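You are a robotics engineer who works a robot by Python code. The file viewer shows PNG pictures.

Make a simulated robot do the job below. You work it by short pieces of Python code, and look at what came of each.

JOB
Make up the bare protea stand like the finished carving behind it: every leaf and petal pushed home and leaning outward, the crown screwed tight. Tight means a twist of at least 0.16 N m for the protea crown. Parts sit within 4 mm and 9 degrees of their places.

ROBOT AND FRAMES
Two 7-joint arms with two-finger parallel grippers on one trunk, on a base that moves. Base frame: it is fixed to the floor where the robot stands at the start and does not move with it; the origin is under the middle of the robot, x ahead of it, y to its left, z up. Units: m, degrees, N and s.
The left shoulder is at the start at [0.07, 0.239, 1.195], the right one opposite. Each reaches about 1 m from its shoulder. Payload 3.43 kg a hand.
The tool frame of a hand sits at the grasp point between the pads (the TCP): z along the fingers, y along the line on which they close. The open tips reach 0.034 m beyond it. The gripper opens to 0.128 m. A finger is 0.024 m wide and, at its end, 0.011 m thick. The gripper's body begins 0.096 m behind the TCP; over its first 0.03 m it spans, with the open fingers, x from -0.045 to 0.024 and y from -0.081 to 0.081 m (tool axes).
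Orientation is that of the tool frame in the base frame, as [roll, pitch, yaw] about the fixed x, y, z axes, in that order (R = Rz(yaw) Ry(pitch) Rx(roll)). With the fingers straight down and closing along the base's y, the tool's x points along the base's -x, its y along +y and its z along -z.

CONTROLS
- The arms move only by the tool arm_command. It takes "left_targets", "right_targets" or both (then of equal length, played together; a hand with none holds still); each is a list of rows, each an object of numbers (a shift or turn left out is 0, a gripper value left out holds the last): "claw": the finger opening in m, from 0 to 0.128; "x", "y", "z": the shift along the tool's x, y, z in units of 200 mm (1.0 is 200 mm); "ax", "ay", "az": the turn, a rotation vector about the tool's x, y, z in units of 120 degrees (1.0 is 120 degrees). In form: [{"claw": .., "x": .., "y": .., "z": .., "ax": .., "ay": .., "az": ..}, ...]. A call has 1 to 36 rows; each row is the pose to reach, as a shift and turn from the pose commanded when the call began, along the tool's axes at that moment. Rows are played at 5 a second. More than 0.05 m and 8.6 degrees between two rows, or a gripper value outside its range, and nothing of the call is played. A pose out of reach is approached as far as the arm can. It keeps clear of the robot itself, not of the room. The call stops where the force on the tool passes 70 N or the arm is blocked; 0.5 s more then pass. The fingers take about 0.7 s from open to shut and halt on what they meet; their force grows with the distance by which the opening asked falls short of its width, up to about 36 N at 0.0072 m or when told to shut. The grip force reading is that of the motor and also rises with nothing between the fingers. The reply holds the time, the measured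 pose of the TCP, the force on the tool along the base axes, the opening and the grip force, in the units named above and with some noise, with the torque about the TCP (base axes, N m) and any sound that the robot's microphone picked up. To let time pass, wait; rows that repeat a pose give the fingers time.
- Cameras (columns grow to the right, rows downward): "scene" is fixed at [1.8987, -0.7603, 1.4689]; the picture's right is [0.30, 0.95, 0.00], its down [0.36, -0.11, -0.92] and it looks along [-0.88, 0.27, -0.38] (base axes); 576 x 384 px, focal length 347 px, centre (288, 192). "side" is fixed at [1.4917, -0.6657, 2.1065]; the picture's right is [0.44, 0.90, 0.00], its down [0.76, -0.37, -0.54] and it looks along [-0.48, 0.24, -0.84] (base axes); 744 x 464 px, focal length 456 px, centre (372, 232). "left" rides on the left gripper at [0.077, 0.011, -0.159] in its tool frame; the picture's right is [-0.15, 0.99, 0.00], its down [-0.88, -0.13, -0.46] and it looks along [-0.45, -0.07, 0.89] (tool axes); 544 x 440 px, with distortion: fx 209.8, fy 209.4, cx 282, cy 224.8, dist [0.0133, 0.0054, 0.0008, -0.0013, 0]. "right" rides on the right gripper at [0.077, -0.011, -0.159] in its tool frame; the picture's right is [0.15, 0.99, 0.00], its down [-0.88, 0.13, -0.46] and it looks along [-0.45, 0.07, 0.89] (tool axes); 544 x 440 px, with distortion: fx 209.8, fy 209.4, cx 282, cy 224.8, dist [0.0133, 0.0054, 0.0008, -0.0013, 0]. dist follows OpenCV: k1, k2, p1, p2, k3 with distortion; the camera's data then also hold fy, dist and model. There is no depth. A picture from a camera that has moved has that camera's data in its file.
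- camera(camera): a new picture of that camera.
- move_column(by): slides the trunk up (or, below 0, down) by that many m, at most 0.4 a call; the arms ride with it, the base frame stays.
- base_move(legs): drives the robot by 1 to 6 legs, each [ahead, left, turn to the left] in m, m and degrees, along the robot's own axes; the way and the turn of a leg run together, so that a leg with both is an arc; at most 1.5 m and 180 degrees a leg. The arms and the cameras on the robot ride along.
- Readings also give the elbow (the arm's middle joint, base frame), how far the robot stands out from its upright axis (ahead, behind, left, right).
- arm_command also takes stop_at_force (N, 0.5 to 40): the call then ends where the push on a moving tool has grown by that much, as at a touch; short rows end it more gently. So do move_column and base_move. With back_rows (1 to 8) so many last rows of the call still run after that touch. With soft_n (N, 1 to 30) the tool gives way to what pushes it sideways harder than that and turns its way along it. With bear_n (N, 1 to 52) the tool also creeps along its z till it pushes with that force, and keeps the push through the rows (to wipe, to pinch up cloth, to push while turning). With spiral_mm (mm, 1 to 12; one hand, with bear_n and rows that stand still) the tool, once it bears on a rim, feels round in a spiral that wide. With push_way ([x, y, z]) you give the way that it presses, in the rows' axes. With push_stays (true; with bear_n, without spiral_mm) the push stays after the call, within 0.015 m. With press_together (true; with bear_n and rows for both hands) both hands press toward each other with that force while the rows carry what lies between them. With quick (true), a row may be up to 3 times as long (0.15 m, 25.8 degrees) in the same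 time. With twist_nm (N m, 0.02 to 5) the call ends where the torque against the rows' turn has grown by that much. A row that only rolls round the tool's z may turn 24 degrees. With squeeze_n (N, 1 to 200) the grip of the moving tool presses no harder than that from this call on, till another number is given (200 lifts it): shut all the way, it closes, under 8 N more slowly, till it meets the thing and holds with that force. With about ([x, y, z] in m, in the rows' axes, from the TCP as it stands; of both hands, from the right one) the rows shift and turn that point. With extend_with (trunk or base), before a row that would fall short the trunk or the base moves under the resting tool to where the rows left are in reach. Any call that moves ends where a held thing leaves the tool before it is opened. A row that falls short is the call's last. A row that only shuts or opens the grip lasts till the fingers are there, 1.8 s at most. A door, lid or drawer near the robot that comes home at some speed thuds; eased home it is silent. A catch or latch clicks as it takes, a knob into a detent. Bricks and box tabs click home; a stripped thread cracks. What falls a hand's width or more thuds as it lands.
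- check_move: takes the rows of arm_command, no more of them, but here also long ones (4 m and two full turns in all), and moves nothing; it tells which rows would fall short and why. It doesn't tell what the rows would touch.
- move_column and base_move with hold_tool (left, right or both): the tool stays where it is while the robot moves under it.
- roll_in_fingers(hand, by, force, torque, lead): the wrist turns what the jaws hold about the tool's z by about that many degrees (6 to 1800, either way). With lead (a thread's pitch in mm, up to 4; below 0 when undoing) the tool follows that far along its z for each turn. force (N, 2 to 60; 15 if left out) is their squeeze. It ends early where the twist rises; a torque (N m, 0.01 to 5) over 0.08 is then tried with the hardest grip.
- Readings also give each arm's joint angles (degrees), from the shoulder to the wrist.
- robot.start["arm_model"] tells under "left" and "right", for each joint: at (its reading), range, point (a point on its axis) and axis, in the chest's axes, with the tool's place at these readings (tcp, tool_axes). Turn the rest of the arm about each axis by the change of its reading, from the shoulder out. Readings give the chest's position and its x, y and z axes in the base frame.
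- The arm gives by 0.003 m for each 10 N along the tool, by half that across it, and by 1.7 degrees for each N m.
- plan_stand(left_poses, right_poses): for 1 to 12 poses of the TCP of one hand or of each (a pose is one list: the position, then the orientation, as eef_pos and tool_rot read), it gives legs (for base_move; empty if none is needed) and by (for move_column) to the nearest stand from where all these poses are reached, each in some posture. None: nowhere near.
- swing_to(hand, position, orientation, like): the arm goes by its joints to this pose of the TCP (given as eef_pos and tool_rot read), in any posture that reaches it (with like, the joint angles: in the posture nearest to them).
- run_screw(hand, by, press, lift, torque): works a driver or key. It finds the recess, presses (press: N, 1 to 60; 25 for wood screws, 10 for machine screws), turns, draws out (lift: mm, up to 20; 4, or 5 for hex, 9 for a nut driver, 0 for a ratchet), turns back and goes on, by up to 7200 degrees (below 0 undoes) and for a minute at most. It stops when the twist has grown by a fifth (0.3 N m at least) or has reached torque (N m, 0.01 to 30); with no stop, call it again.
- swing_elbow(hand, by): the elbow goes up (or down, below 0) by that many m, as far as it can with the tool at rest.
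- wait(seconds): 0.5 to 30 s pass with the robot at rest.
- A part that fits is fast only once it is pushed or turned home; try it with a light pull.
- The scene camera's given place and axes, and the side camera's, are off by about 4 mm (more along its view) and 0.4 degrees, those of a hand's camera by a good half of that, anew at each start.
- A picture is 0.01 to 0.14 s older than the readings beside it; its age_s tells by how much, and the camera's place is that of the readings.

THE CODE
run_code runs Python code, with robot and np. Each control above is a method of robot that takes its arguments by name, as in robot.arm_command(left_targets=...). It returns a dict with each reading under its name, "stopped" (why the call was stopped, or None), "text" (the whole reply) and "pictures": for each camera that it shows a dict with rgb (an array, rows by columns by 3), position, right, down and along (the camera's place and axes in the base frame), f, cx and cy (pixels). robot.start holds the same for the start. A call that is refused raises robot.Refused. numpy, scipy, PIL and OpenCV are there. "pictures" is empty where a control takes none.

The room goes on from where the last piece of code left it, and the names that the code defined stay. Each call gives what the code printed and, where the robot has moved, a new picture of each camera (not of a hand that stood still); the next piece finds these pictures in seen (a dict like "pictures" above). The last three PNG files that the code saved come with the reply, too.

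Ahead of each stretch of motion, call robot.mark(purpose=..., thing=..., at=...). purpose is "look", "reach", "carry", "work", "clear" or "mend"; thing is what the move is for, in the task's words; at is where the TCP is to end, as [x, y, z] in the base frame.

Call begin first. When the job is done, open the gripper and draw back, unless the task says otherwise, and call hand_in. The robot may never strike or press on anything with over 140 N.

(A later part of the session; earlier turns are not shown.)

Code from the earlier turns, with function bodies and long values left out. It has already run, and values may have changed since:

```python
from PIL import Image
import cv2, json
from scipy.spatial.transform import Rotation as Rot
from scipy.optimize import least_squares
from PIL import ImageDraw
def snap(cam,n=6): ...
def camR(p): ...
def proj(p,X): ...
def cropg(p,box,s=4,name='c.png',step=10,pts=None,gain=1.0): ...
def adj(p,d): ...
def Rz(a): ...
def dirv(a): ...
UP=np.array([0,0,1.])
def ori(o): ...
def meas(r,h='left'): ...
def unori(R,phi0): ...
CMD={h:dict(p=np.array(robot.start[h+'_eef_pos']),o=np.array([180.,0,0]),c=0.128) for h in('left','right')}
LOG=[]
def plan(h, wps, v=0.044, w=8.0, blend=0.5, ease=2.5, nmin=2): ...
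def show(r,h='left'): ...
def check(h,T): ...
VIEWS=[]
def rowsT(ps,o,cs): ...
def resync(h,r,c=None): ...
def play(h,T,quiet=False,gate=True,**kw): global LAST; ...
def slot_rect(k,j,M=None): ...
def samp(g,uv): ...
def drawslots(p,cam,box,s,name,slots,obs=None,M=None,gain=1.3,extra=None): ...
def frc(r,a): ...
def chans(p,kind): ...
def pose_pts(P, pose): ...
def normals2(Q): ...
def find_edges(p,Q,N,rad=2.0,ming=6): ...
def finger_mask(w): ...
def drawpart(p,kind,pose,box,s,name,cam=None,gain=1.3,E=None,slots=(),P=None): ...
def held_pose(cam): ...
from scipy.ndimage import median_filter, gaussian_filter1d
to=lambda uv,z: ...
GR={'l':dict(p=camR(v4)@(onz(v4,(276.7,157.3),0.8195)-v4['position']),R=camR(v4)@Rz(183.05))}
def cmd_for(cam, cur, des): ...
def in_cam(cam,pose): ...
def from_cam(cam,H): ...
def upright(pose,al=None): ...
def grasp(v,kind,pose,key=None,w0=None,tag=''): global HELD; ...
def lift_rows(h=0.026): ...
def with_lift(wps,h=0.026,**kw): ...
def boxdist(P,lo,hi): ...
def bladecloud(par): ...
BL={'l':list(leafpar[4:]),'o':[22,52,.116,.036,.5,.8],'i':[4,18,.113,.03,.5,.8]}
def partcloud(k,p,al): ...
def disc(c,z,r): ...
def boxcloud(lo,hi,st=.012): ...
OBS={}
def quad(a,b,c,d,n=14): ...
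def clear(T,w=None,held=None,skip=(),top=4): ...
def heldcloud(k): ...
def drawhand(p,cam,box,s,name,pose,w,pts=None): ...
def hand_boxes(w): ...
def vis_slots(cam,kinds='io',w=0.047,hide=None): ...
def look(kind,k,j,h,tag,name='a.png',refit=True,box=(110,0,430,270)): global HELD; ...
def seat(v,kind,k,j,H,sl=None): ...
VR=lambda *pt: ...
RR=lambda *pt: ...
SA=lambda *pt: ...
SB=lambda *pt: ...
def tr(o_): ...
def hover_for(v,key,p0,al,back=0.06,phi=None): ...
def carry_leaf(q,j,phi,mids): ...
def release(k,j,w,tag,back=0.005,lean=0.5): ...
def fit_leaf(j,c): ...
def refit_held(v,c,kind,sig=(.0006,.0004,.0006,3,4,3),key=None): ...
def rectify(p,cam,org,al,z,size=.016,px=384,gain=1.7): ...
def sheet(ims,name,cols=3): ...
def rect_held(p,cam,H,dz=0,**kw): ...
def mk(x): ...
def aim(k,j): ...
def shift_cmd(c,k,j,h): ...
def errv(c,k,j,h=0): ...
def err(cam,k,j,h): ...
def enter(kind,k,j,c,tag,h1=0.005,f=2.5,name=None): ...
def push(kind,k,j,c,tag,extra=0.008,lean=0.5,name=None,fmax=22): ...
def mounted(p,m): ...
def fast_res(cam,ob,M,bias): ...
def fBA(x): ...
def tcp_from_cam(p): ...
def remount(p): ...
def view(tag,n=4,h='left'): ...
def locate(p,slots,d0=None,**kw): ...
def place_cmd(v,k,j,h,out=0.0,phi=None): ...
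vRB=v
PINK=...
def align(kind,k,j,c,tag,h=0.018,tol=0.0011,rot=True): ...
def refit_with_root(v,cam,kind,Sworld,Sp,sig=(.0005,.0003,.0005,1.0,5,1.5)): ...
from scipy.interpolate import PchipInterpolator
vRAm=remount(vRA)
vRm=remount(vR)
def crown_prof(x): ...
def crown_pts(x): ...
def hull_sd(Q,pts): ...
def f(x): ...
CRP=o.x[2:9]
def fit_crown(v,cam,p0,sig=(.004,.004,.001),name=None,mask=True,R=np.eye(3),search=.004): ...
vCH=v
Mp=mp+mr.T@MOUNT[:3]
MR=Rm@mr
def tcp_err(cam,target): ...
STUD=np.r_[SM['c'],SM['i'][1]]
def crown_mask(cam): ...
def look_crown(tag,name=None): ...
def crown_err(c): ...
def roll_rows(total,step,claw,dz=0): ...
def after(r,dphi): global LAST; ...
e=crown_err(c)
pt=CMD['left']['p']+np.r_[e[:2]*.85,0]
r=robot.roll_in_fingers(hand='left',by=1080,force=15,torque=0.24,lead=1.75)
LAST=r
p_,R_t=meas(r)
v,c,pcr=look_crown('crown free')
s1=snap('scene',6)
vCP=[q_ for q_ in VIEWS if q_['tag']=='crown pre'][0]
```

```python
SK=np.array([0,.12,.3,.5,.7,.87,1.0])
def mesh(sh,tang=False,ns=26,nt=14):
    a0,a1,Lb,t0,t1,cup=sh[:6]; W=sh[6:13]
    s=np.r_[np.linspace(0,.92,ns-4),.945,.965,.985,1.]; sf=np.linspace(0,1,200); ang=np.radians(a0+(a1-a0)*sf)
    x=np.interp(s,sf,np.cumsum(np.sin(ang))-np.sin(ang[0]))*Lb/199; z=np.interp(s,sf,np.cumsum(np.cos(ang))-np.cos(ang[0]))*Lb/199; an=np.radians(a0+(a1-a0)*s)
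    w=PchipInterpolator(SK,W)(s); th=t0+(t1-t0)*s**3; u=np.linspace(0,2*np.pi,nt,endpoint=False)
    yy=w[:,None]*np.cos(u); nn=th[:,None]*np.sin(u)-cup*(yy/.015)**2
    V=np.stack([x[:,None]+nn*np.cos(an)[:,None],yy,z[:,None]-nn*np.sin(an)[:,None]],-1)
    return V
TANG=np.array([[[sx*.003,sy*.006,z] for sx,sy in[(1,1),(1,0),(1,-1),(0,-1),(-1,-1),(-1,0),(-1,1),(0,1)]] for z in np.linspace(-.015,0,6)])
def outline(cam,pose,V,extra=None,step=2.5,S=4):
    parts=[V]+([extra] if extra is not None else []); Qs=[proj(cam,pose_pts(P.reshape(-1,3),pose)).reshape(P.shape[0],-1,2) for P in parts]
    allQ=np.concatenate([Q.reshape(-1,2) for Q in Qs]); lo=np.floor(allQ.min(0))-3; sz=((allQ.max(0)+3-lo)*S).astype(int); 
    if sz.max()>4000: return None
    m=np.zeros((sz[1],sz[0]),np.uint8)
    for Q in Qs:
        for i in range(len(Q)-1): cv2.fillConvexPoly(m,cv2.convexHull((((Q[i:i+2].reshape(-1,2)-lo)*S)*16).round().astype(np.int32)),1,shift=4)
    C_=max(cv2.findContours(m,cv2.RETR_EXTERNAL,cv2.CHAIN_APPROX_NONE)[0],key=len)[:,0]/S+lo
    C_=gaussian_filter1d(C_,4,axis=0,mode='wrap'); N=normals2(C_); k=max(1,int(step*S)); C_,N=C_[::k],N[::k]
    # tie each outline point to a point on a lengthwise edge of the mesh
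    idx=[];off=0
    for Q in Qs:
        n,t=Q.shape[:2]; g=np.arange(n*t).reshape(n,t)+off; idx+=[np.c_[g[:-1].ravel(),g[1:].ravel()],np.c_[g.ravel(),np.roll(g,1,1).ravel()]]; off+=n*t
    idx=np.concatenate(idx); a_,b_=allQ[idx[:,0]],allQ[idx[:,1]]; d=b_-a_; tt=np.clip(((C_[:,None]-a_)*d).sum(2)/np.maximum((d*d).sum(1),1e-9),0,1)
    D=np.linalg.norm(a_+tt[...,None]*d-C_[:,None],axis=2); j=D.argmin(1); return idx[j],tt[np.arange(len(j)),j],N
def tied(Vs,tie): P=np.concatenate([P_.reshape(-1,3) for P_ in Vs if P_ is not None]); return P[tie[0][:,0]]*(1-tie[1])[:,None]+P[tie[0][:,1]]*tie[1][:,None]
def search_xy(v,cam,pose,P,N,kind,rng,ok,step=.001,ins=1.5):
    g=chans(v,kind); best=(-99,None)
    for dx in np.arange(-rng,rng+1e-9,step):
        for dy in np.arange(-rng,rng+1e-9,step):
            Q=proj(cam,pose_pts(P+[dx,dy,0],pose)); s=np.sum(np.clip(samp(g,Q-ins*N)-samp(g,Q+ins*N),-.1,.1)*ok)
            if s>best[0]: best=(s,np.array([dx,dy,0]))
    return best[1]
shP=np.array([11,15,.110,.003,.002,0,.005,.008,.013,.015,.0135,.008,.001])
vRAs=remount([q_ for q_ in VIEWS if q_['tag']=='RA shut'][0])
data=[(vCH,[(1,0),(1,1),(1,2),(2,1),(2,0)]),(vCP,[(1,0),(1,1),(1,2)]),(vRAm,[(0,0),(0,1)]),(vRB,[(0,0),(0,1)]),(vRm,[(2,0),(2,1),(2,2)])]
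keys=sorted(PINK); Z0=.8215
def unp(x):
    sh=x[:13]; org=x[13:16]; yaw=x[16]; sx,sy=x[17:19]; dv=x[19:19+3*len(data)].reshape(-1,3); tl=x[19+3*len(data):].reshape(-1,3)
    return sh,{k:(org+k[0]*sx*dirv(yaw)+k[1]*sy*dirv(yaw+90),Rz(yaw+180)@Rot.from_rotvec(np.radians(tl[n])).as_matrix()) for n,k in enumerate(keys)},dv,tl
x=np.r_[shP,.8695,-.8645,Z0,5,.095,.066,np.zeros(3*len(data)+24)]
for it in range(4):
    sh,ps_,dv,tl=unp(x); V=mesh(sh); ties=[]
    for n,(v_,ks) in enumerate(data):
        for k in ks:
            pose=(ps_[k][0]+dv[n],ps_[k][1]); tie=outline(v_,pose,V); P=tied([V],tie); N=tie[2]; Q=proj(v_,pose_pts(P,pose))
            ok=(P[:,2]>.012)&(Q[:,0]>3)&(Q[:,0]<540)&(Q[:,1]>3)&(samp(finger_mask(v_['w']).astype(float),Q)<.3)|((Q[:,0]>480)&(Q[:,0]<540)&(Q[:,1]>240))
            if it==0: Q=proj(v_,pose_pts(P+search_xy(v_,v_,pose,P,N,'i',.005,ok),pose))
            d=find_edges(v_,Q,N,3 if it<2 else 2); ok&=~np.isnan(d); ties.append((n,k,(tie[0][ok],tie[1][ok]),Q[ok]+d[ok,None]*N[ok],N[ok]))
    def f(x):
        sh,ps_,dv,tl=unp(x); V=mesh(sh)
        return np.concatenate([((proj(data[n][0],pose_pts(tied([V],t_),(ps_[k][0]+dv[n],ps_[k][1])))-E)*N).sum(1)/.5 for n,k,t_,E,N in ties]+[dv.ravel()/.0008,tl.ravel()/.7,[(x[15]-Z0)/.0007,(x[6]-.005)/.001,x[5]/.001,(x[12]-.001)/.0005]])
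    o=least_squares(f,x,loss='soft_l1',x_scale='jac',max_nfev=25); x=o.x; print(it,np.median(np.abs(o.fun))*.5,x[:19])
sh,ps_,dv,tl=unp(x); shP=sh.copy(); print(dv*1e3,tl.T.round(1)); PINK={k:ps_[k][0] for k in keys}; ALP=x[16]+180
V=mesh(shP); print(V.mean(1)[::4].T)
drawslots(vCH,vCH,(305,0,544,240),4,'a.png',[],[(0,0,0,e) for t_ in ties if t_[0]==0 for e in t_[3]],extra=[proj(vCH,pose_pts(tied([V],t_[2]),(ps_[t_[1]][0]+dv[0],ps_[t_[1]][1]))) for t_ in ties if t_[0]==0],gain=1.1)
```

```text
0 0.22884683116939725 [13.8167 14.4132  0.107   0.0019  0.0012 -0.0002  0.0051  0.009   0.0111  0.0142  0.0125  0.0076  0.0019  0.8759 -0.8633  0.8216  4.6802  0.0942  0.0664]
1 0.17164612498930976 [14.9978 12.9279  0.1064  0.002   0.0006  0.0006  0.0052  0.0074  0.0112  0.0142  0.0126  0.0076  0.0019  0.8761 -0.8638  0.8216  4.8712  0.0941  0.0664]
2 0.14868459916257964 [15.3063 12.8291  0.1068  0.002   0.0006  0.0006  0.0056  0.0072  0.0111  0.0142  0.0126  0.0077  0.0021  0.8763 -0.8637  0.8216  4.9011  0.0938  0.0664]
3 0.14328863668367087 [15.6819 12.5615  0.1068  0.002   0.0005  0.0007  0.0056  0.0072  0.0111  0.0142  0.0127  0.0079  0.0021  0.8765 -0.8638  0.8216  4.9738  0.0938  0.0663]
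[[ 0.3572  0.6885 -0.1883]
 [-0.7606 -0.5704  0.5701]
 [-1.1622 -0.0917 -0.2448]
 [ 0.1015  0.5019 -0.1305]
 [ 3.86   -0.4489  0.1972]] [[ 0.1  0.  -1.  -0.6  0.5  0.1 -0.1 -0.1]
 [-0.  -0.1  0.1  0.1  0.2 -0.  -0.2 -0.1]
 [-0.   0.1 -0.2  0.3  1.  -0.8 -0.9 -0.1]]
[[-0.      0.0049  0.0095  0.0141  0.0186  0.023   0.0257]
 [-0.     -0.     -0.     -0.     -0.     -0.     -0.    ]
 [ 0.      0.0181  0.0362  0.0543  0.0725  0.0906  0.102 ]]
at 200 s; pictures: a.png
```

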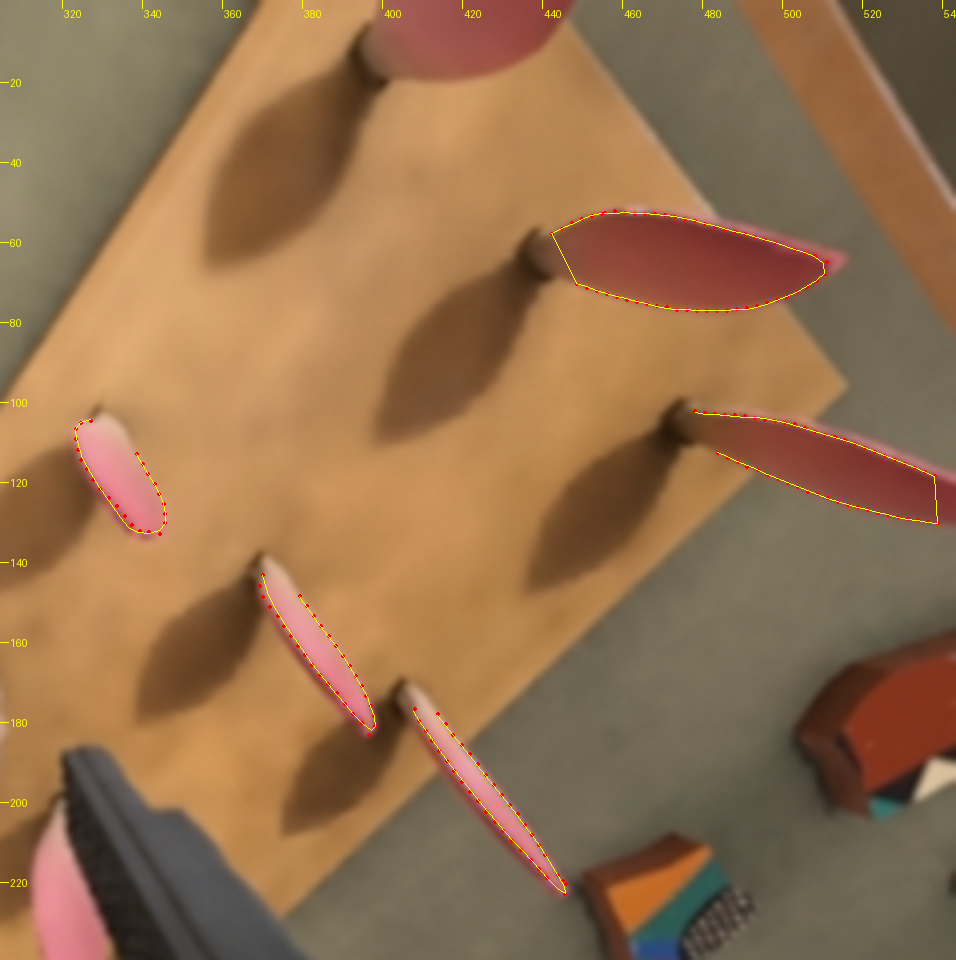

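```python
def pinkch(p):
    if 'pk' not in p: a=p['rgb'].astype(float); p['pk']=a[...,2]-a[...,1]+.2*(a[...,0]-a[...,1])
    return p['pk']
def find_edges_c(p,Q,N,rad=2.0,ming=4.):
    g=pinkch(p); ds=np.arange(-rad-1,rad+1.01,.25); out=np.full(len(Q),np.nan); D=np.c_[-N[:,1],N[:,0]]
    pr=np.mean([samp(g,Q[:,None]+s*D[:,None]+ds[None,:,None]*N[:,None]) for s in(-1,0,1)],0); gr=pr[:,:-4]-pr[:,4:]; dd=ds[2:-2]
    for m in range(len(Q)):
        g_=gr[m]; i=np.argmax(g_)
        if i<1 or i>len(g_)-2 or g_[i]<ming or not(2<Q[m,0]<541 and 2<Q[m,1]<437): continue
        w=np.clip(g_-.6*g_[i],0,None)*(np.abs(dd-dd[i])<1.6); out[m]=w@dd/w.sum()
    return out
x[:13]=[13,13,.111,.003,.002,0,.005,.008,.012,.015,.0135,.008,.001]; x[19:]=0; x[13]-=.002
for it in range(5):
    sh,ps_,dv,tl=unp(x); V=mesh(sh); ties=[]
    for n,(v_,ks) in enumerate(data):
        for k in ks:
            pose=(ps_[k][0]+dv[n],ps_[k][1]); tie=outline(v_,pose,V); P=tied([V],tie); N=tie[2]; Q=proj(v_,pose_pts(P,pose))
            ok=(P[:,2]>.02)&(Q[:,0]>3)&(Q[:,0]<540)&(Q[:,1]>3)&(samp(finger_mask(v_['w']).astype(float),Q)<.3)|((Q[:,0]>490)&(Q[:,0]<540)&(Q[:,1]>240))
            if it==0: Q=proj(v_,pose_pts(P+search_xy(v_,v_,pose,P,N,'i',.004,ok),pose))
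            d=find_edges_c(v_,Q,N,3.5 if it<3 else 2.5); ok&=~np.isnan(d); ties.append((n,k,(tie[0][ok],tie[1][ok]),Q[ok]+d[ok,None]*N[ok],N[ok]))
    o=least_squares(f,x,loss='soft_l1',x_scale='jac',max_nfev=25); x=o.x
print(np.median(np.abs(o.fun))*.5,x[:19])
sh,ps_,dv,tl=unp(x); shP=sh.copy(); print(dv.T*1e3,tl.T.round(1)); PINK={k:ps_[k][0] for k in keys}; ALP=x[16]+180
V=mesh(shP); print(V.mean(1)[::4].T)
drawslots(vCP,vCP,(335,90,544,300),4,'a.png',[],[(0,0,0,e) for t_ in ties if t_[0]==1 for e in t_[3]],extra=[proj(vCP,pose_pts(tied([V],outline(vCP,(ps_[k][0]+dv[1],ps_[k][1]),V)),(ps_[k][0]+dv[1],ps_[k][1]))) for k in data[1][1]],gain=1.2)
```

```text
0.20277559663943553 [14.9316 12.5931  0.1076  0.0024  0.0013  0.0003  0.005   0.0064  0.0106  0.0138  0.0123  0.0074  0.0016  0.8753 -0.8634  0.8217  5.0178  0.0948  0.0662]
[[-0.2824 -1.3966 -0.4491  0.8434  2.9228]
 [ 0.6993 -0.1995 -0.1396  0.2372 -0.4982]
 [-0.0685  0.0112 -0.0006  0.1091  0.2193]] [[-0.2 -0.  -0.6  0.1  0.3 -1.1 -1.2 -0.4]
 [-0.1 -0.1  0.1  0.3  0.2 -0.  -0.2 -0.1]
 [-0.8  0.2  0.3  2.8  2.8 -4.  -2.8 -0.1]]
[[-0.      0.0047  0.0094  0.0138  0.0183  0.0226  0.0252]
 [-0.     -0.     -0.     -0.     -0.     -0.     -0.    ]
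 [ 0.      0.0182  0.0365  0.0548  0.0732  0.0915  0.1029]]
at 200 s; pictures: a.png
```

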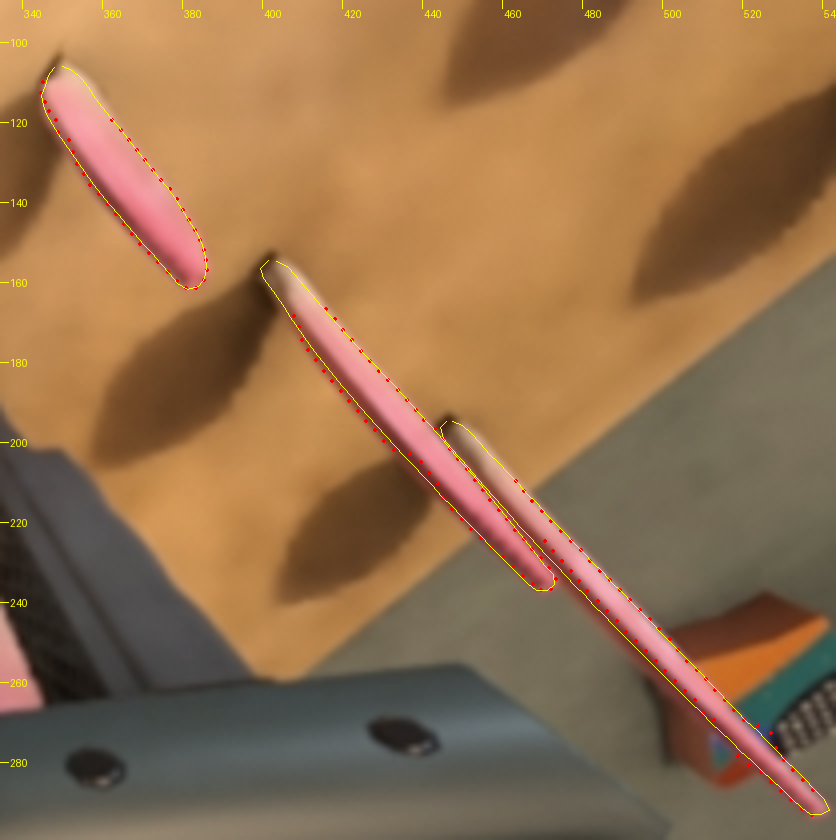

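```python
shP[3]=.003; shP[4]=.0018; shP[7]=.007; shP[8:12]+=.0004; VP=mesh(shP); BL['i']=[15,12.6,.109,.029,.52,.9]
for k_,p_ in PINK.items(): OBS[f'pink{k_}']=partcloud('i',p_,ALP)
TILT=13.4
def pink_tool(p,al,side):
    # side=+1: camera on the counter-clockwise side of the lean
    return p+.0213*dirv(al)+.0835*UP,np.array([al+90*side,0,-side*TILT])
def held_for(side):
    t,o=pink_tool(np.zeros(3),0,side); R=ori(o); return dict(p=MR@(R.T@(-t)-Mp),R=MR@R.T)
GR['iA']=held_for(1); GR['iB']=held_for(-1)
g,og=pink_tool(PINK[0,1],ALP,1); print(g,og); zt=ori(og)[:,2]; p0=CMD['left']['p']; resync('left',LAST); CMD['left']['o']=np.array([371.3,0.6,0.2])
robot.mark(purpose='reach',thing='pink petal',at=list(g))
T=plan('left',[(p0+.085*UP,None,.0725),([0.76,-0.25,1.15],[340,0,-3],.04),([0.86,-0.55,1.10],[300,0,-10],.018),(g-.12*zt,og,None),(g-.075*zt,None,None)])
print(len(T)); assert clear(T,skip=('crown',))>.012; clear(T)
r=play('left',T); v=view('P hover',8)
def draw_mesh(v,cam,pose,V,box,s,name,E=(),tang=True,gain=1.3,slots=()):
    tie=outline(cam,pose,V,step=1); ex=[proj(cam,pose_pts(tied([V],tie),pose))]
    if tang: ex+=[proj(cam,pose_pts(TANG[i][[0,2,4,6,0]],pose)) for i in(0,-1)]
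    drawslots(v,cam,box,s,name,slots,[(0,0,0,e) for e in E],gain=gain,extra=ex)
draw_mesh(v,v,(PINK[0,1],Rz(ALP)),VP,(230,130,330,240),9,'a.png')
```

```text
[ 0.8483 -0.7993  0.9052] [275.0178   0.     -13.4   ]
26
clearance mm [('pink(0, 1)/finger', 19), ('stand/finger', 20), ('pink(0, 0)/finger', 56), ('pink(1, 1)/finger', 82)]
clearance mm [('crown/finger', 7), ('pink(0, 1)/finger', 19), ('stand/finger', 20), ('pink(0, 0)/finger', 56)]
Traceback (most recent call last):
  File "code87", line 15, in <module>
    r=play('left',T); v=view('P hover',8)
  File "code24", line 8, in play
    if 'every row is in reach' not in t: raise RuntimeError(t)
                                         ^^^^^^^^^^^^^^^^^^^^^
RuntimeError: left hand would fall short: row 20, 21, 22, 23, 24, 25, 26 (row 20: joint 1, 2 at its end (1 is at the shoulder); short by 0.043 m and 4.0 degrees; another posture of the arm reaches the last pose; with extend_with the robot looks for a place from which the rows are in reach)
at 200 s; pictures: scene, side
```

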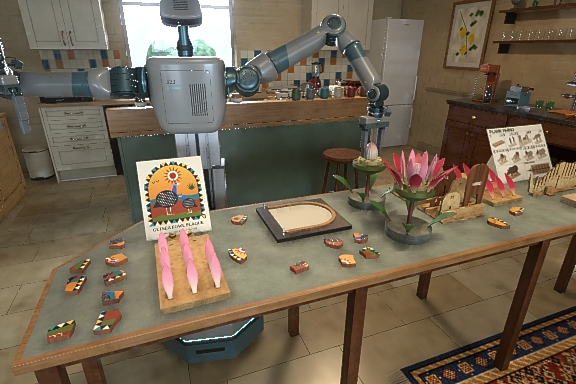

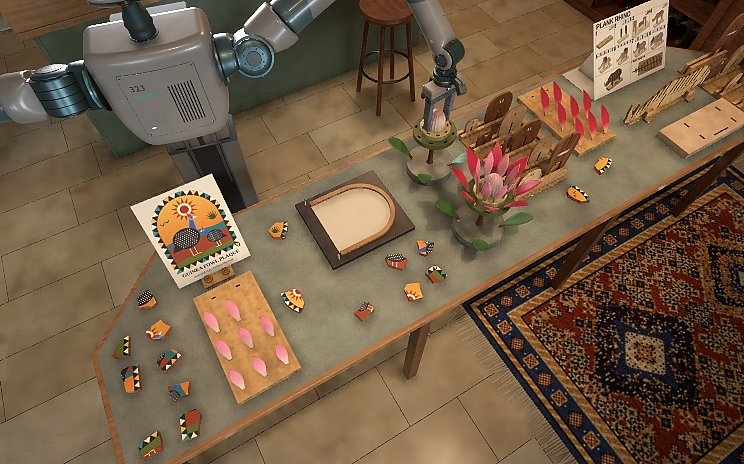

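```python
import time
a=snap('side',3); Image.fromarray(a['rgb']).resize((1488,928),Image.BICUBIC).save('a.png')
a=snap('scene',3); Image.fromarray(a['rgb']).resize((1152,768),Image.BICUBIC).save('b.png')
a=snap('left',3); Image.fromarray(a['rgb']).resize((1088,880),Image.BICUBIC).save('c.png')
print(LAST['text'])
```

```text
time: 199.8
left_eef_pos: [0.5913, 0.0148, 1.0613]
left_tool_rot: [179.7, 1.0, 11.3]
left_force: [-0.6, 0.1, 0.1]
left_mean force: [-0.42, -0.33, -0.22]
left_wrist_torque: [0.0, 0.02, 0.04]
left_grip_width: 0.0725
left_grasp_force: 0.1
left_joint angles: [20.3, 123.2, -74.2, 101.1, -55.3, 42.6, -13.4]
left_elbow: [0.3904, -0.1053, 1.5384]
right_eef_pos: [0.5507, -1.3014, 1.2423]
right_tool_rot: [179.9, -0.1, 142.5]
right_force: [0.0, -0.1, -0.3]
right_mean force: [-0.12, -0.07, -0.02]
right_wrist_torque: [0.01, 0.03, 0.0]
right_grip_width: 0.1282
right_grasp_force: 0.1
right_joint angles: [109.3, 97.5, -81.7, 123.8, -75.9, 113.9, -121.1]
right_elbow: [0.2543, -1.3848, 1.3326]
trunk travel left (down, up): [-0.819, 0.121]
robot x, y, heading: [0.2978, -0.7153, -7.8]
stands out: [0.385, 0.299, 0.834, 0.739]
chest position: [0.3012, -0.7151, 1.3389]
chest axes: [[0.9909, -0.1349, -0.0011], [0.1349, 0.9909, -0.0003], [0.0011, 0.0001, 1.0]]
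fingers rolled: 772.0
strokes: 7
stopped: the twist at the wrist rose to the torque asked for
at 200 s; pictures: a.png, b.png, c.png
```

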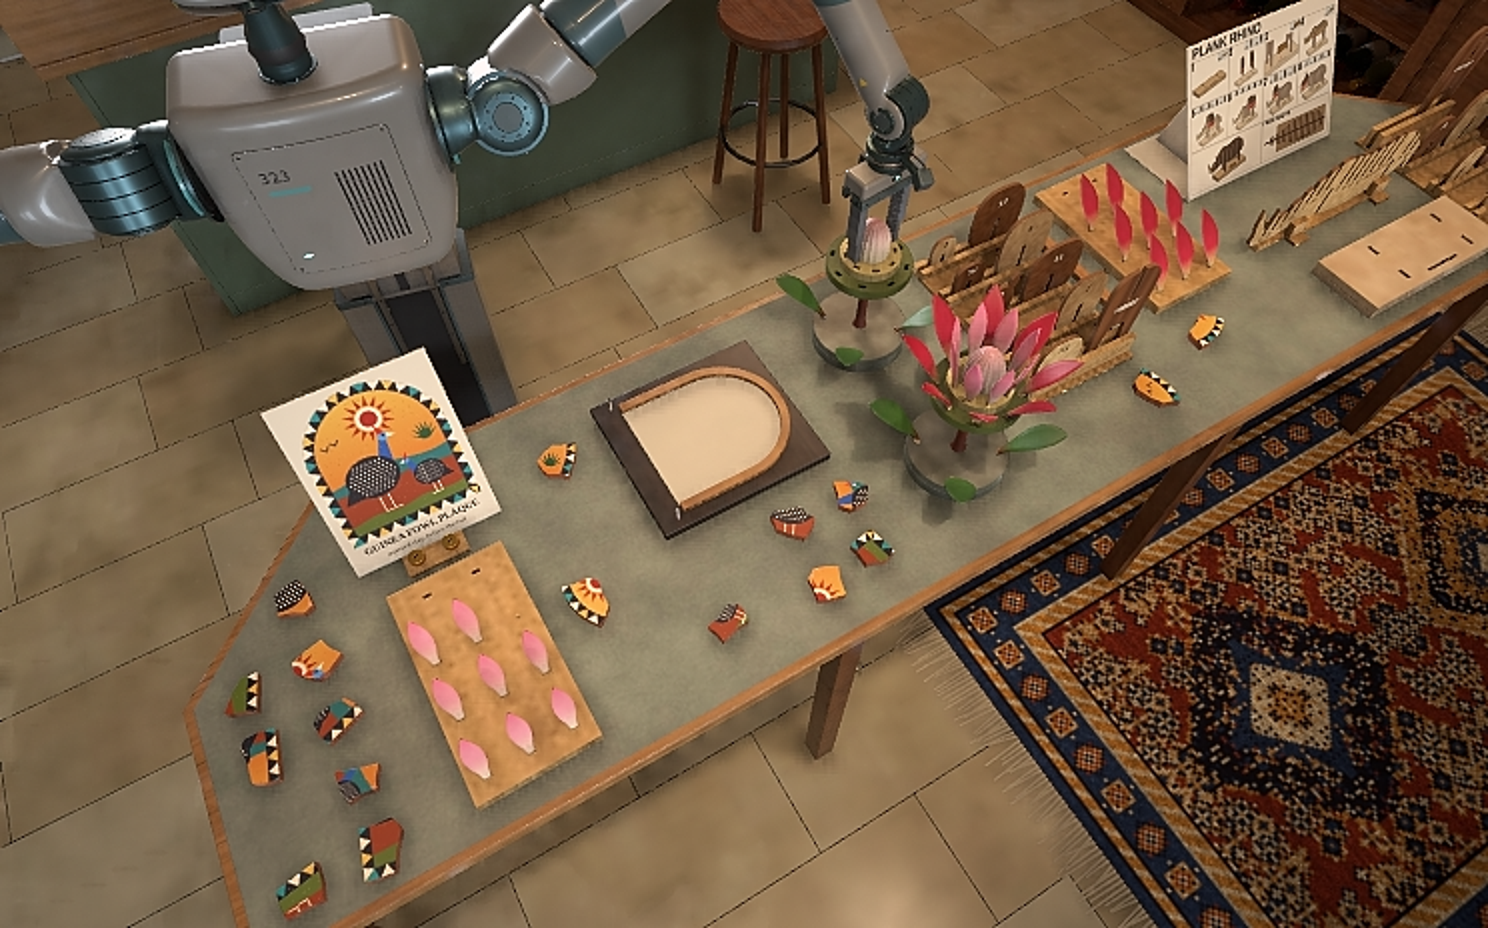

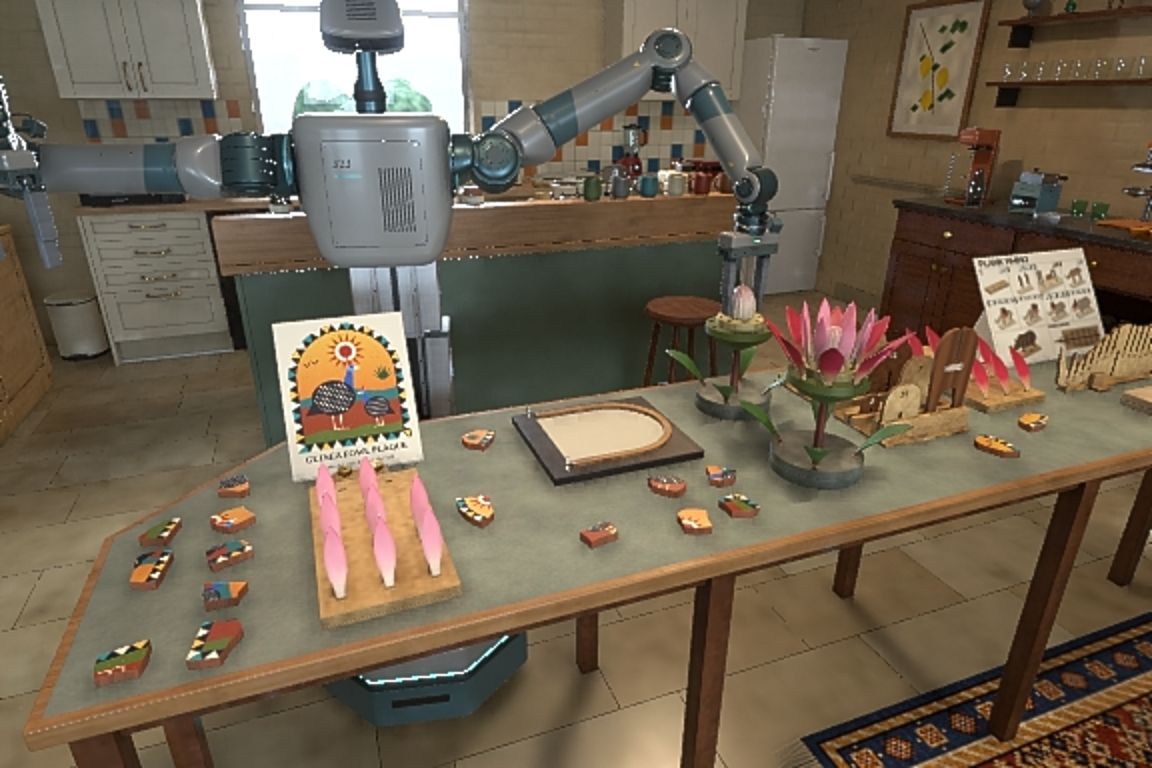

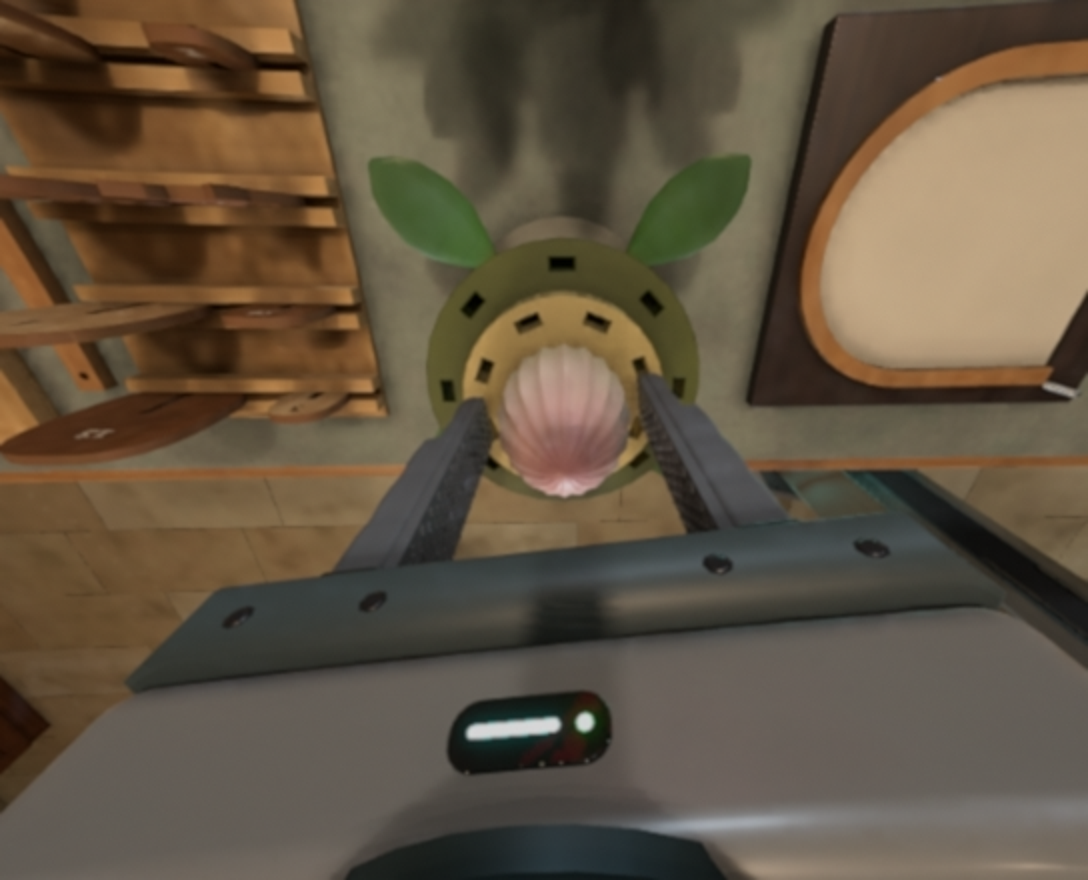

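```python
for n,P in OBS.items():
    if not n.startswith('pink'): print(n,P.min(0).round(2),P.max(0).round(2))
p0=CMD['left']['p'].copy()
robot.mark(purpose='clear',thing='protea crown',at=list(p0+.09*UP))
T=plan('left',[(p0+.09*UP,[371.3,0,0],None)],v=0.03,ease=1.5); r=play('left',T)
g,og=pink_tool(PINK[0,1],ALP,1); zt=ori(og)[:,2]
robot.mark(purpose='reach',thing='pink petal',at=list(g))
r=robot.swing_elbow(hand='left',by=-0.30); LAST=r; show(r)
T=plan('left',[([0.76,-0.25,1.16],[340,0,-3],.04),([0.86,-0.55,1.10],[300,0,-10],.018),(g-.12*zt,og,None),(g-.075*zt,og,None)])
clear(T); print(check('left',T))
```

```text
model [ 0.77 -0.11  0.84] [1.03 0.16 1.13]
stand [ 0.51 -0.07  0.84] [0.68 0.1  1.02]
rack [0.47 0.2  0.84] [0.86 0.45 1.04]
card [ 0.52 -0.94  0.81] [ 0.67 -0.7   1.07]
rhino [0.39 0.79 0.81] [0.59 1.05 1.07]
l1 [0.47 0.05 0.84] [0.54 0.12 0.91]
l0 [0.63 0.06 0.84] [0.7  0.14 0.91]
l3 [ 0.64 -0.1   0.84] [ 0.71 -0.03  0.91]
crown [ 0.56 -0.02  1.02] [0.62 0.04 1.09]
l2 [ 0.48 -0.11  0.84] [ 0.55 -0.03  0.91]
t 201.4 stop: None | p [0.5916, 0.0151, 1.1508] o [370.7   0.3   0.1] F [-0.7, 0.1, -0.1] T [-0.01, 0.01, 0.02] w 0.0725 g 0.0 
   q [22.6, 131.2, -69.4, 101.6, -50.9, 51.5, -16.9] elbow [0.3575, -0.1366, 1.5828]
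    ["left joints allow a turn about the tool's z of: [170.0, -280.0]"]
t 205.0 stop: None | p [0.5915, 0.0151, 1.1504] o [370.7   0.3   0.1] F [-0.4, -1.0, -0.5] T [-0.04, -0.01, -0.01] w 0.0725 g 0.0 
   q [109.0, 119.4, -89.1, 101.6, -95.7, 109.2, -0.2] elbow [0.2848, -0.0771, 1.2815]
clearance mm [('pink(0, 1)/finger', 19), ('crown/finger', 29), ('pink(0, 0)/finger', 56), ('pink(1, 1)/finger', 82)]
every row is in reach
at 205 s; pictures: scene, left, side
```

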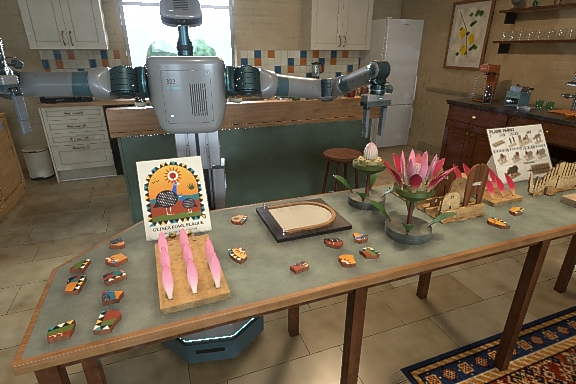

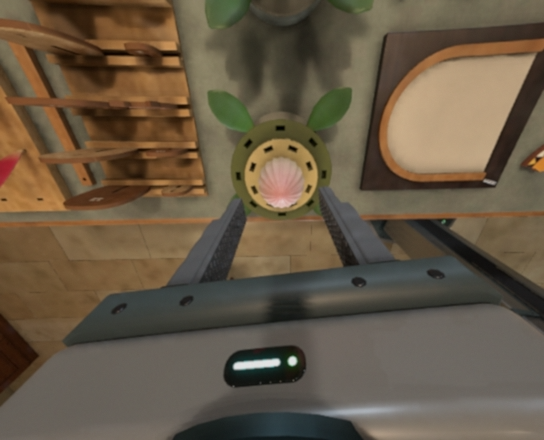

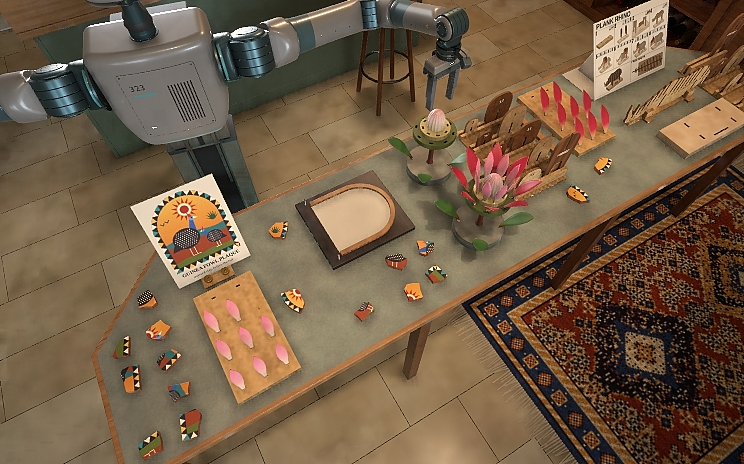

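```python
r=play('left',T)
v=view('pink hover')
def draw_mesh(v,cam,poses,V,box,s,name,gain=1.3,E=None,tang=False,slots=()):
    im=cropg(v,box,s,name,step=20,gain=gain); d=ImageDraw.Draw(im); f=lambda Q:[((u-box[0]+.5)*s,(w-box[1]+.5)*s) for u,w in Q]
    for pose in poses:
        ex=TANG if tang else None; tie=outline(cam,pose,V,ex)
        if tie is None: continue
        for x,y in f(proj(cam,pose_pts(tied([V,ex],tie),pose))): d.ellipse([x-1,y-1,x+1,y+1],fill='cyan')
    for k,j in slots:
        Q=f(proj(cam,slot_rect(k,j))); d.line(Q+Q[:1],fill='cyan')
    for x,y in f(E if E is not None else []): d.ellipse([x-1,y-1,x+1,y+1],fill='yellow')
    im.save(name); return im
draw_mesh(v,v,[(p,Rz(ALP)) for p in PINK.values()],VP,(100,20,440,290),3.5,'a.png')
cropg(v,(100,20,440,290),3.5,'b.png',step=20,gain=1.3)
```

```text
t 210.9 stop: None | p [0.8267, -0.8014, 0.9785] o [274.61  -0.1  -13.3 ] F [0.0, 0.6, 0.6] T [-0.04, 0.0, -0.02] w 0.0181 g 0.0 
   q [77.4, 14.2, -95.8, 109.3, -117.2, 90.0, 19.2] elbow [0.8205, -0.4711, 1.2417]
    ["left joints allow a turn about the tool's z of: [200.0, -170.0]"]
at 211 s; pictures: scene, left, side, a.png, b.png
```

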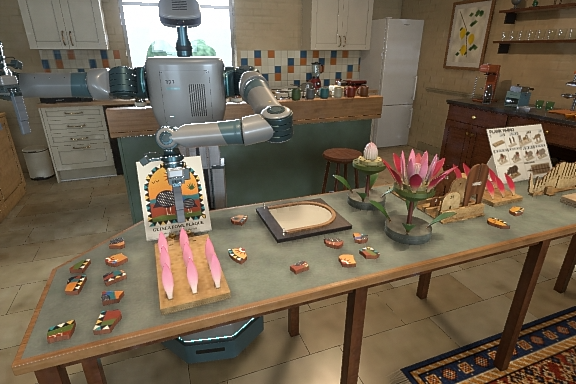

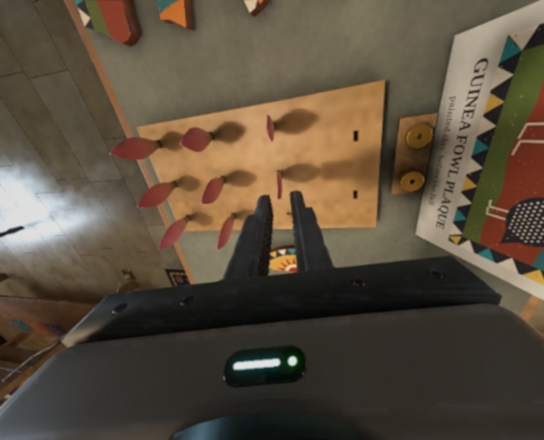

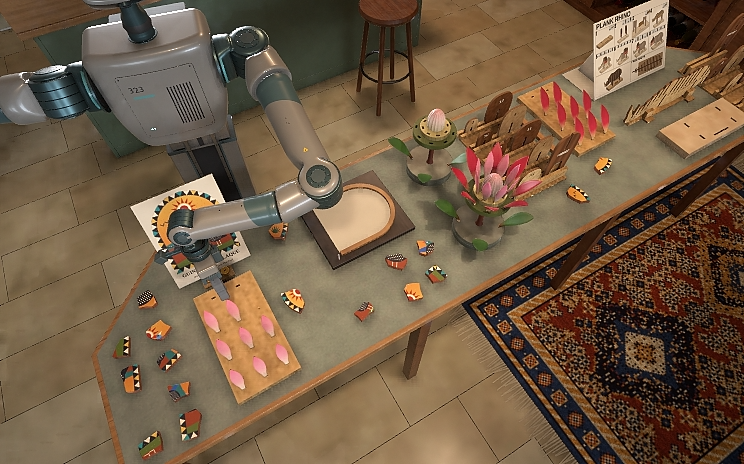

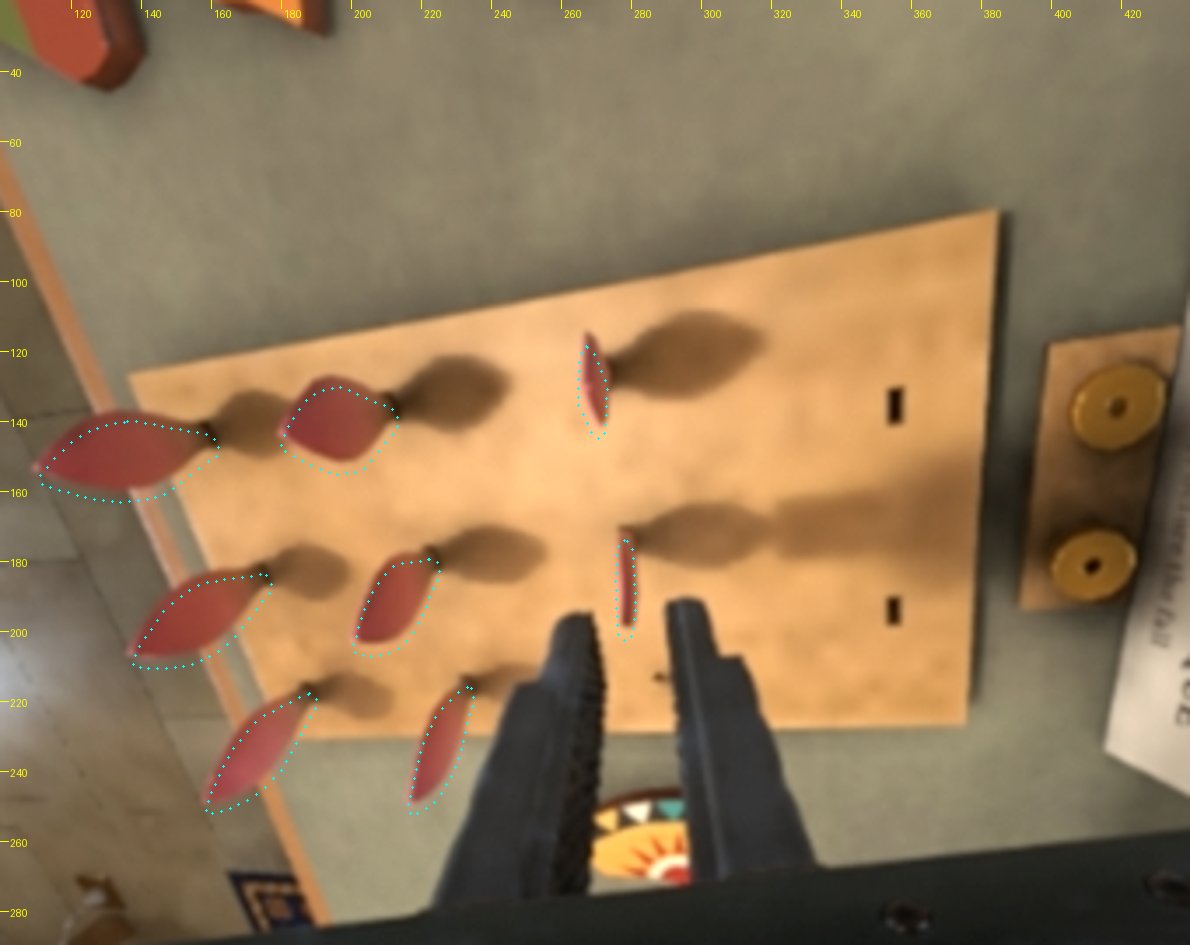

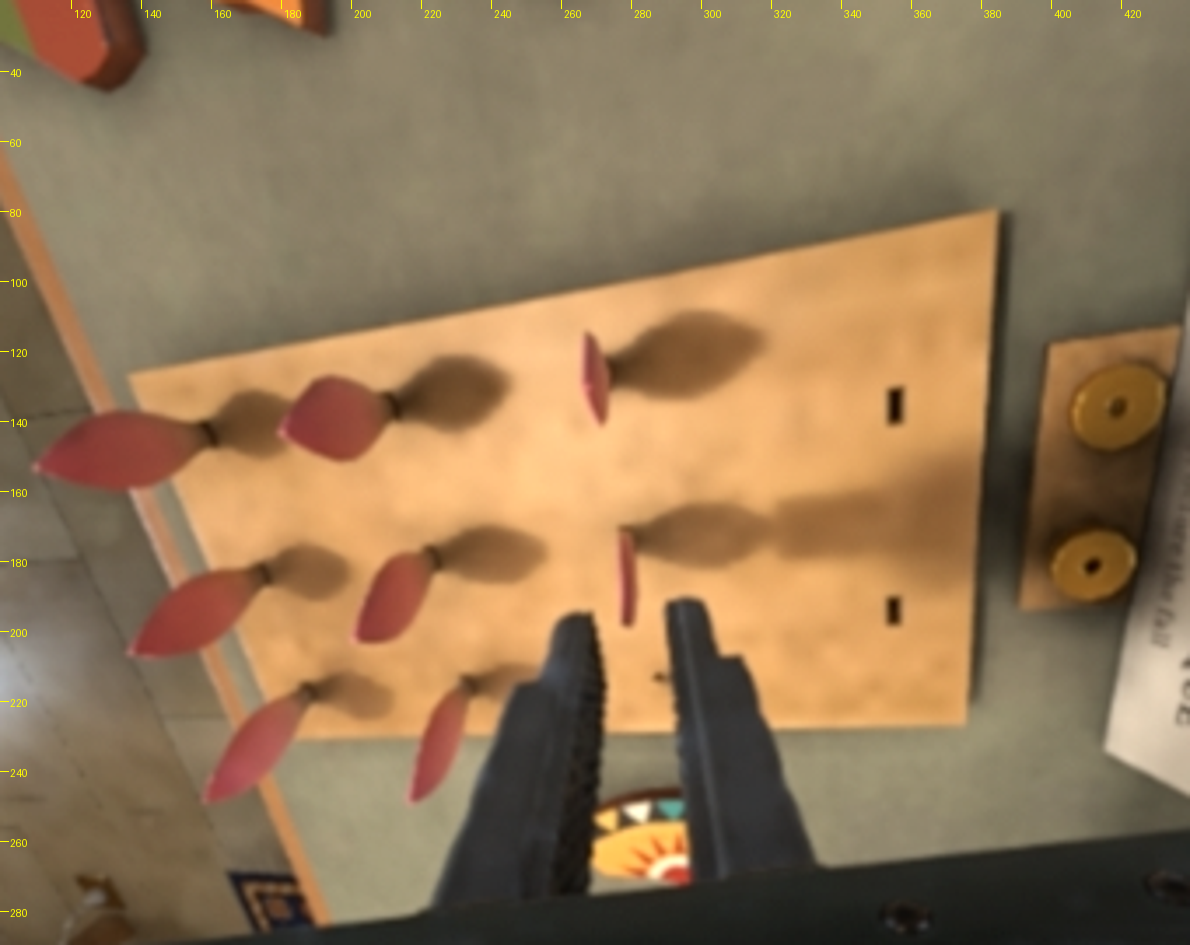

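```python
print(SK)
def fit_tray(v,roots,al,V,kind='i',init=None,rng=.006,sig=(.004,.004,.001,.3,.3,.4),verbose=True,skip=(),edge=find_edges):
    # all petals of a tray as one rigid body; returns the camera, moved so that the model fits
    fm=finger_mask(v['w']); keys=[k for k in roots if k not in skip]
    d=np.zeros(6) if init is None else np.array(init,float)
    def pts(cam):
        P=[];N=[];K=[]
        masks={}
        for k in keys:
            pose=(roots[k],Rz(al))
            if ((pose_pts(V.reshape(-1,3),pose)-cam['position'])@camR(cam)[2]).min()<.03: continue
            tie=outline(cam,pose,V,step=2.)
            if tie is None: continue
            L=tied([V],tie); W=pose_pts(L,pose); Q=proj(cam,W); ok=(samp(fm.astype(float),Q)<.3)&(L[:,2]>.018)&(Q[:,0]>3)&(Q[:,0]<540)&(Q[:,1]>3)
            m=np.zeros((440,544),np.uint8); cv2.fillPoly(m,[Q.round().astype(np.int32)],1); masks[k]=cv2.dilate(m,np.ones((5,5),np.uint8))
            P.append(W[ok]); N.append(tie[2][ok]); K+= [k]*ok.sum()
        P=np.concatenate(P); N=np.concatenate(N); Q=proj(cam,P); ok=np.ones(len(P),bool)
        for k,m in masks.items(): ok&=~((samp(m.astype(float),Q)>.3)&np.array([kk!=k for kk in K]))
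        return P[ok],N[ok],[kk for kk,o_ in zip(K,ok) if o_]
    if rng:
        cam=adj(v,d); P,N,K=pts(cam); g_=chans(v,kind); best=(-99,None)
        for dx in np.arange(-rng,rng+1e-9,.001):
            for dy in np.arange(-rng,rng+1e-9,.001):
                Q=proj(cam,P-[dx,dy,0]); s=np.sum(np.clip(samp(g_,Q-1.5*N)-samp(g_,Q+1.5*N),-.1,.1))
                if s>best[0]: best=(s,np.array([dx,dy,0]))
        d[:3]+=best[1]
    b=0
    for it in range(3):
        cam=adj(v,d); P,N,K=pts(cam); Q=proj(cam,P); e=edge(v,Q,N,2.5 if it==0 else 1.75); ok=~np.isnan(e); E=Q[ok]+e[ok,None]*N[ok]
        o_=least_squares(lambda x:np.r_[(((proj(adj(v,x[:6]),P[ok])-E)*N[ok]).sum(1)+x[6])/.4,x[:3]/np.array(sig[:3]),x[3:6]/np.radians(sig[3:]),x[6]/.5],np.r_[d,b],loss='soft_l1',x_scale=[1e-3]*3+[3e-3]*3+[.3]); d=o_.x[:6]; b=o_.x[6]
    res=o_.fun[:ok.sum()]*.4
    if verbose: print('tray',ok.sum(),'of',len(P),'med',np.median(np.abs(res)).round(2),'b',round(b,2),'d',(d*[1e3,1e3,1e3,57.3,57.3,57.3]).round(2))
    v['E']=E; v['tcam']=adj(v,d); v['td']=d; return v['tcam']
c=fit_tray(v,PINK,ALP,VP)
draw_mesh(v,c,[(p,Rz(ALP)) for p in PINK.values()],VP,(100,100,320,260),5.5,'a.png',E=v['E']);
```

```text
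[0.   0.12 0.3  0.5  0.7  0.87 1.  ]
tray 260 of 260 med 0.2 b -0.14 d [3.77 2.7  3.26 0.19 0.7  0.24]
at 211 s; pictures: a.png
```

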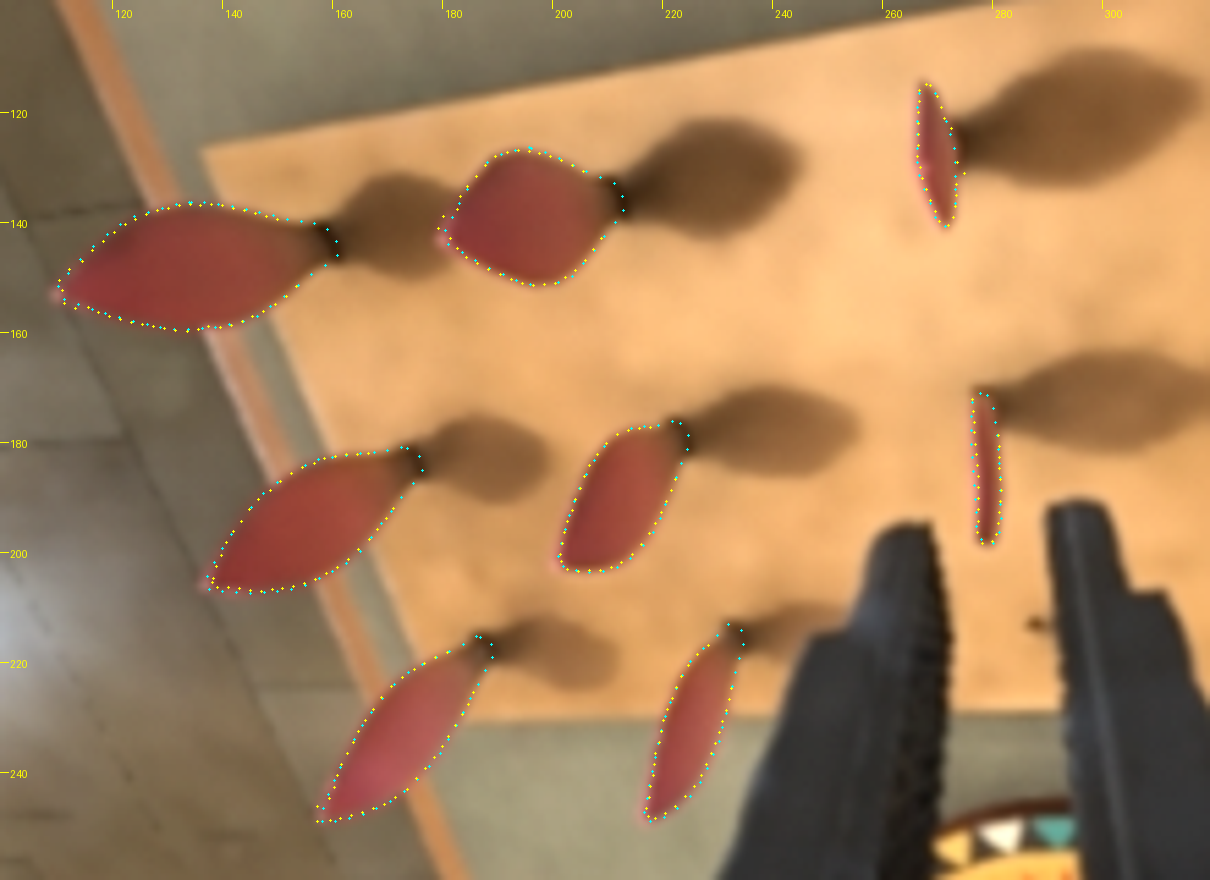

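```python
pt,ot=cmd_for(c,from_cam(c,GR['iA']),(PINK[0,1],Rz(ALP))); print(pt,ot,pt-g)
ot=np.r_[ot[0],og[1:]]
p0=CMD['left']['p']; mid=pt-.05*zt
T=plan('left',[(mid,ot,None),(pt,ot,None)],v=0.02,ease=1.5); r=play('left',T)
v2=view('pink pre'); c2=fit_tray(v2,PINK,ALP,VP,init=v['td'],rng=.003)
P_,R_=from_cam(c2,GR['iA']); print('root err',(Rz(ALP).T@(PINK[0,1]-P_)*1e3).round(2),np.degrees(Rot.from_matrix(Rz(ALP).T@R_).as_rotvec()).round(2))
t_,_=tcp_from_cam(c2); print('tcp err',(ori(ot).T@(g-t_)*1e3).round(2))
draw_mesh(v2,c2,[(p,Rz(ALP)) for p in PINK.values()],VP,(60,40,360,280),4,'a.png',E=v2['E']);
cropg(v2,(240,150,320,260),9,'b.png',step=10,gain=1.6);
```

```text
[ 0.85   -0.8007  0.9032] [275.0974  -0.1514 -14.3307] [ 0.0017 -0.0014 -0.002 ]
t 212.5 stop: None | p [0.8475, -0.8026, 0.9055] o [274.6   0.  -13.2] F [0.4, -0.2, 0.3] T [0.0, 0.01, -0.03] w 0.0181 g 0.0 
   q [72.5, 13.6, -100.0, 101.3, -122.8, 83.2, 15.4] elbow [0.81, -0.4725, 1.2051]
    ["left joints allow a turn about the tool's z of: [200.0, -190.0]"]
tray 377 of 381 med 0.24 b -0.08 d [2.11 1.07 2.8  0.13 0.54 0.22]
root err [-1.09 -0.38 -0.86] [-0.2  -0.83 -0.03]
tcp err [-0.65  0.38  1.1 ]
at 212 s; pictures: scene, left, side, a.png, b.png
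```

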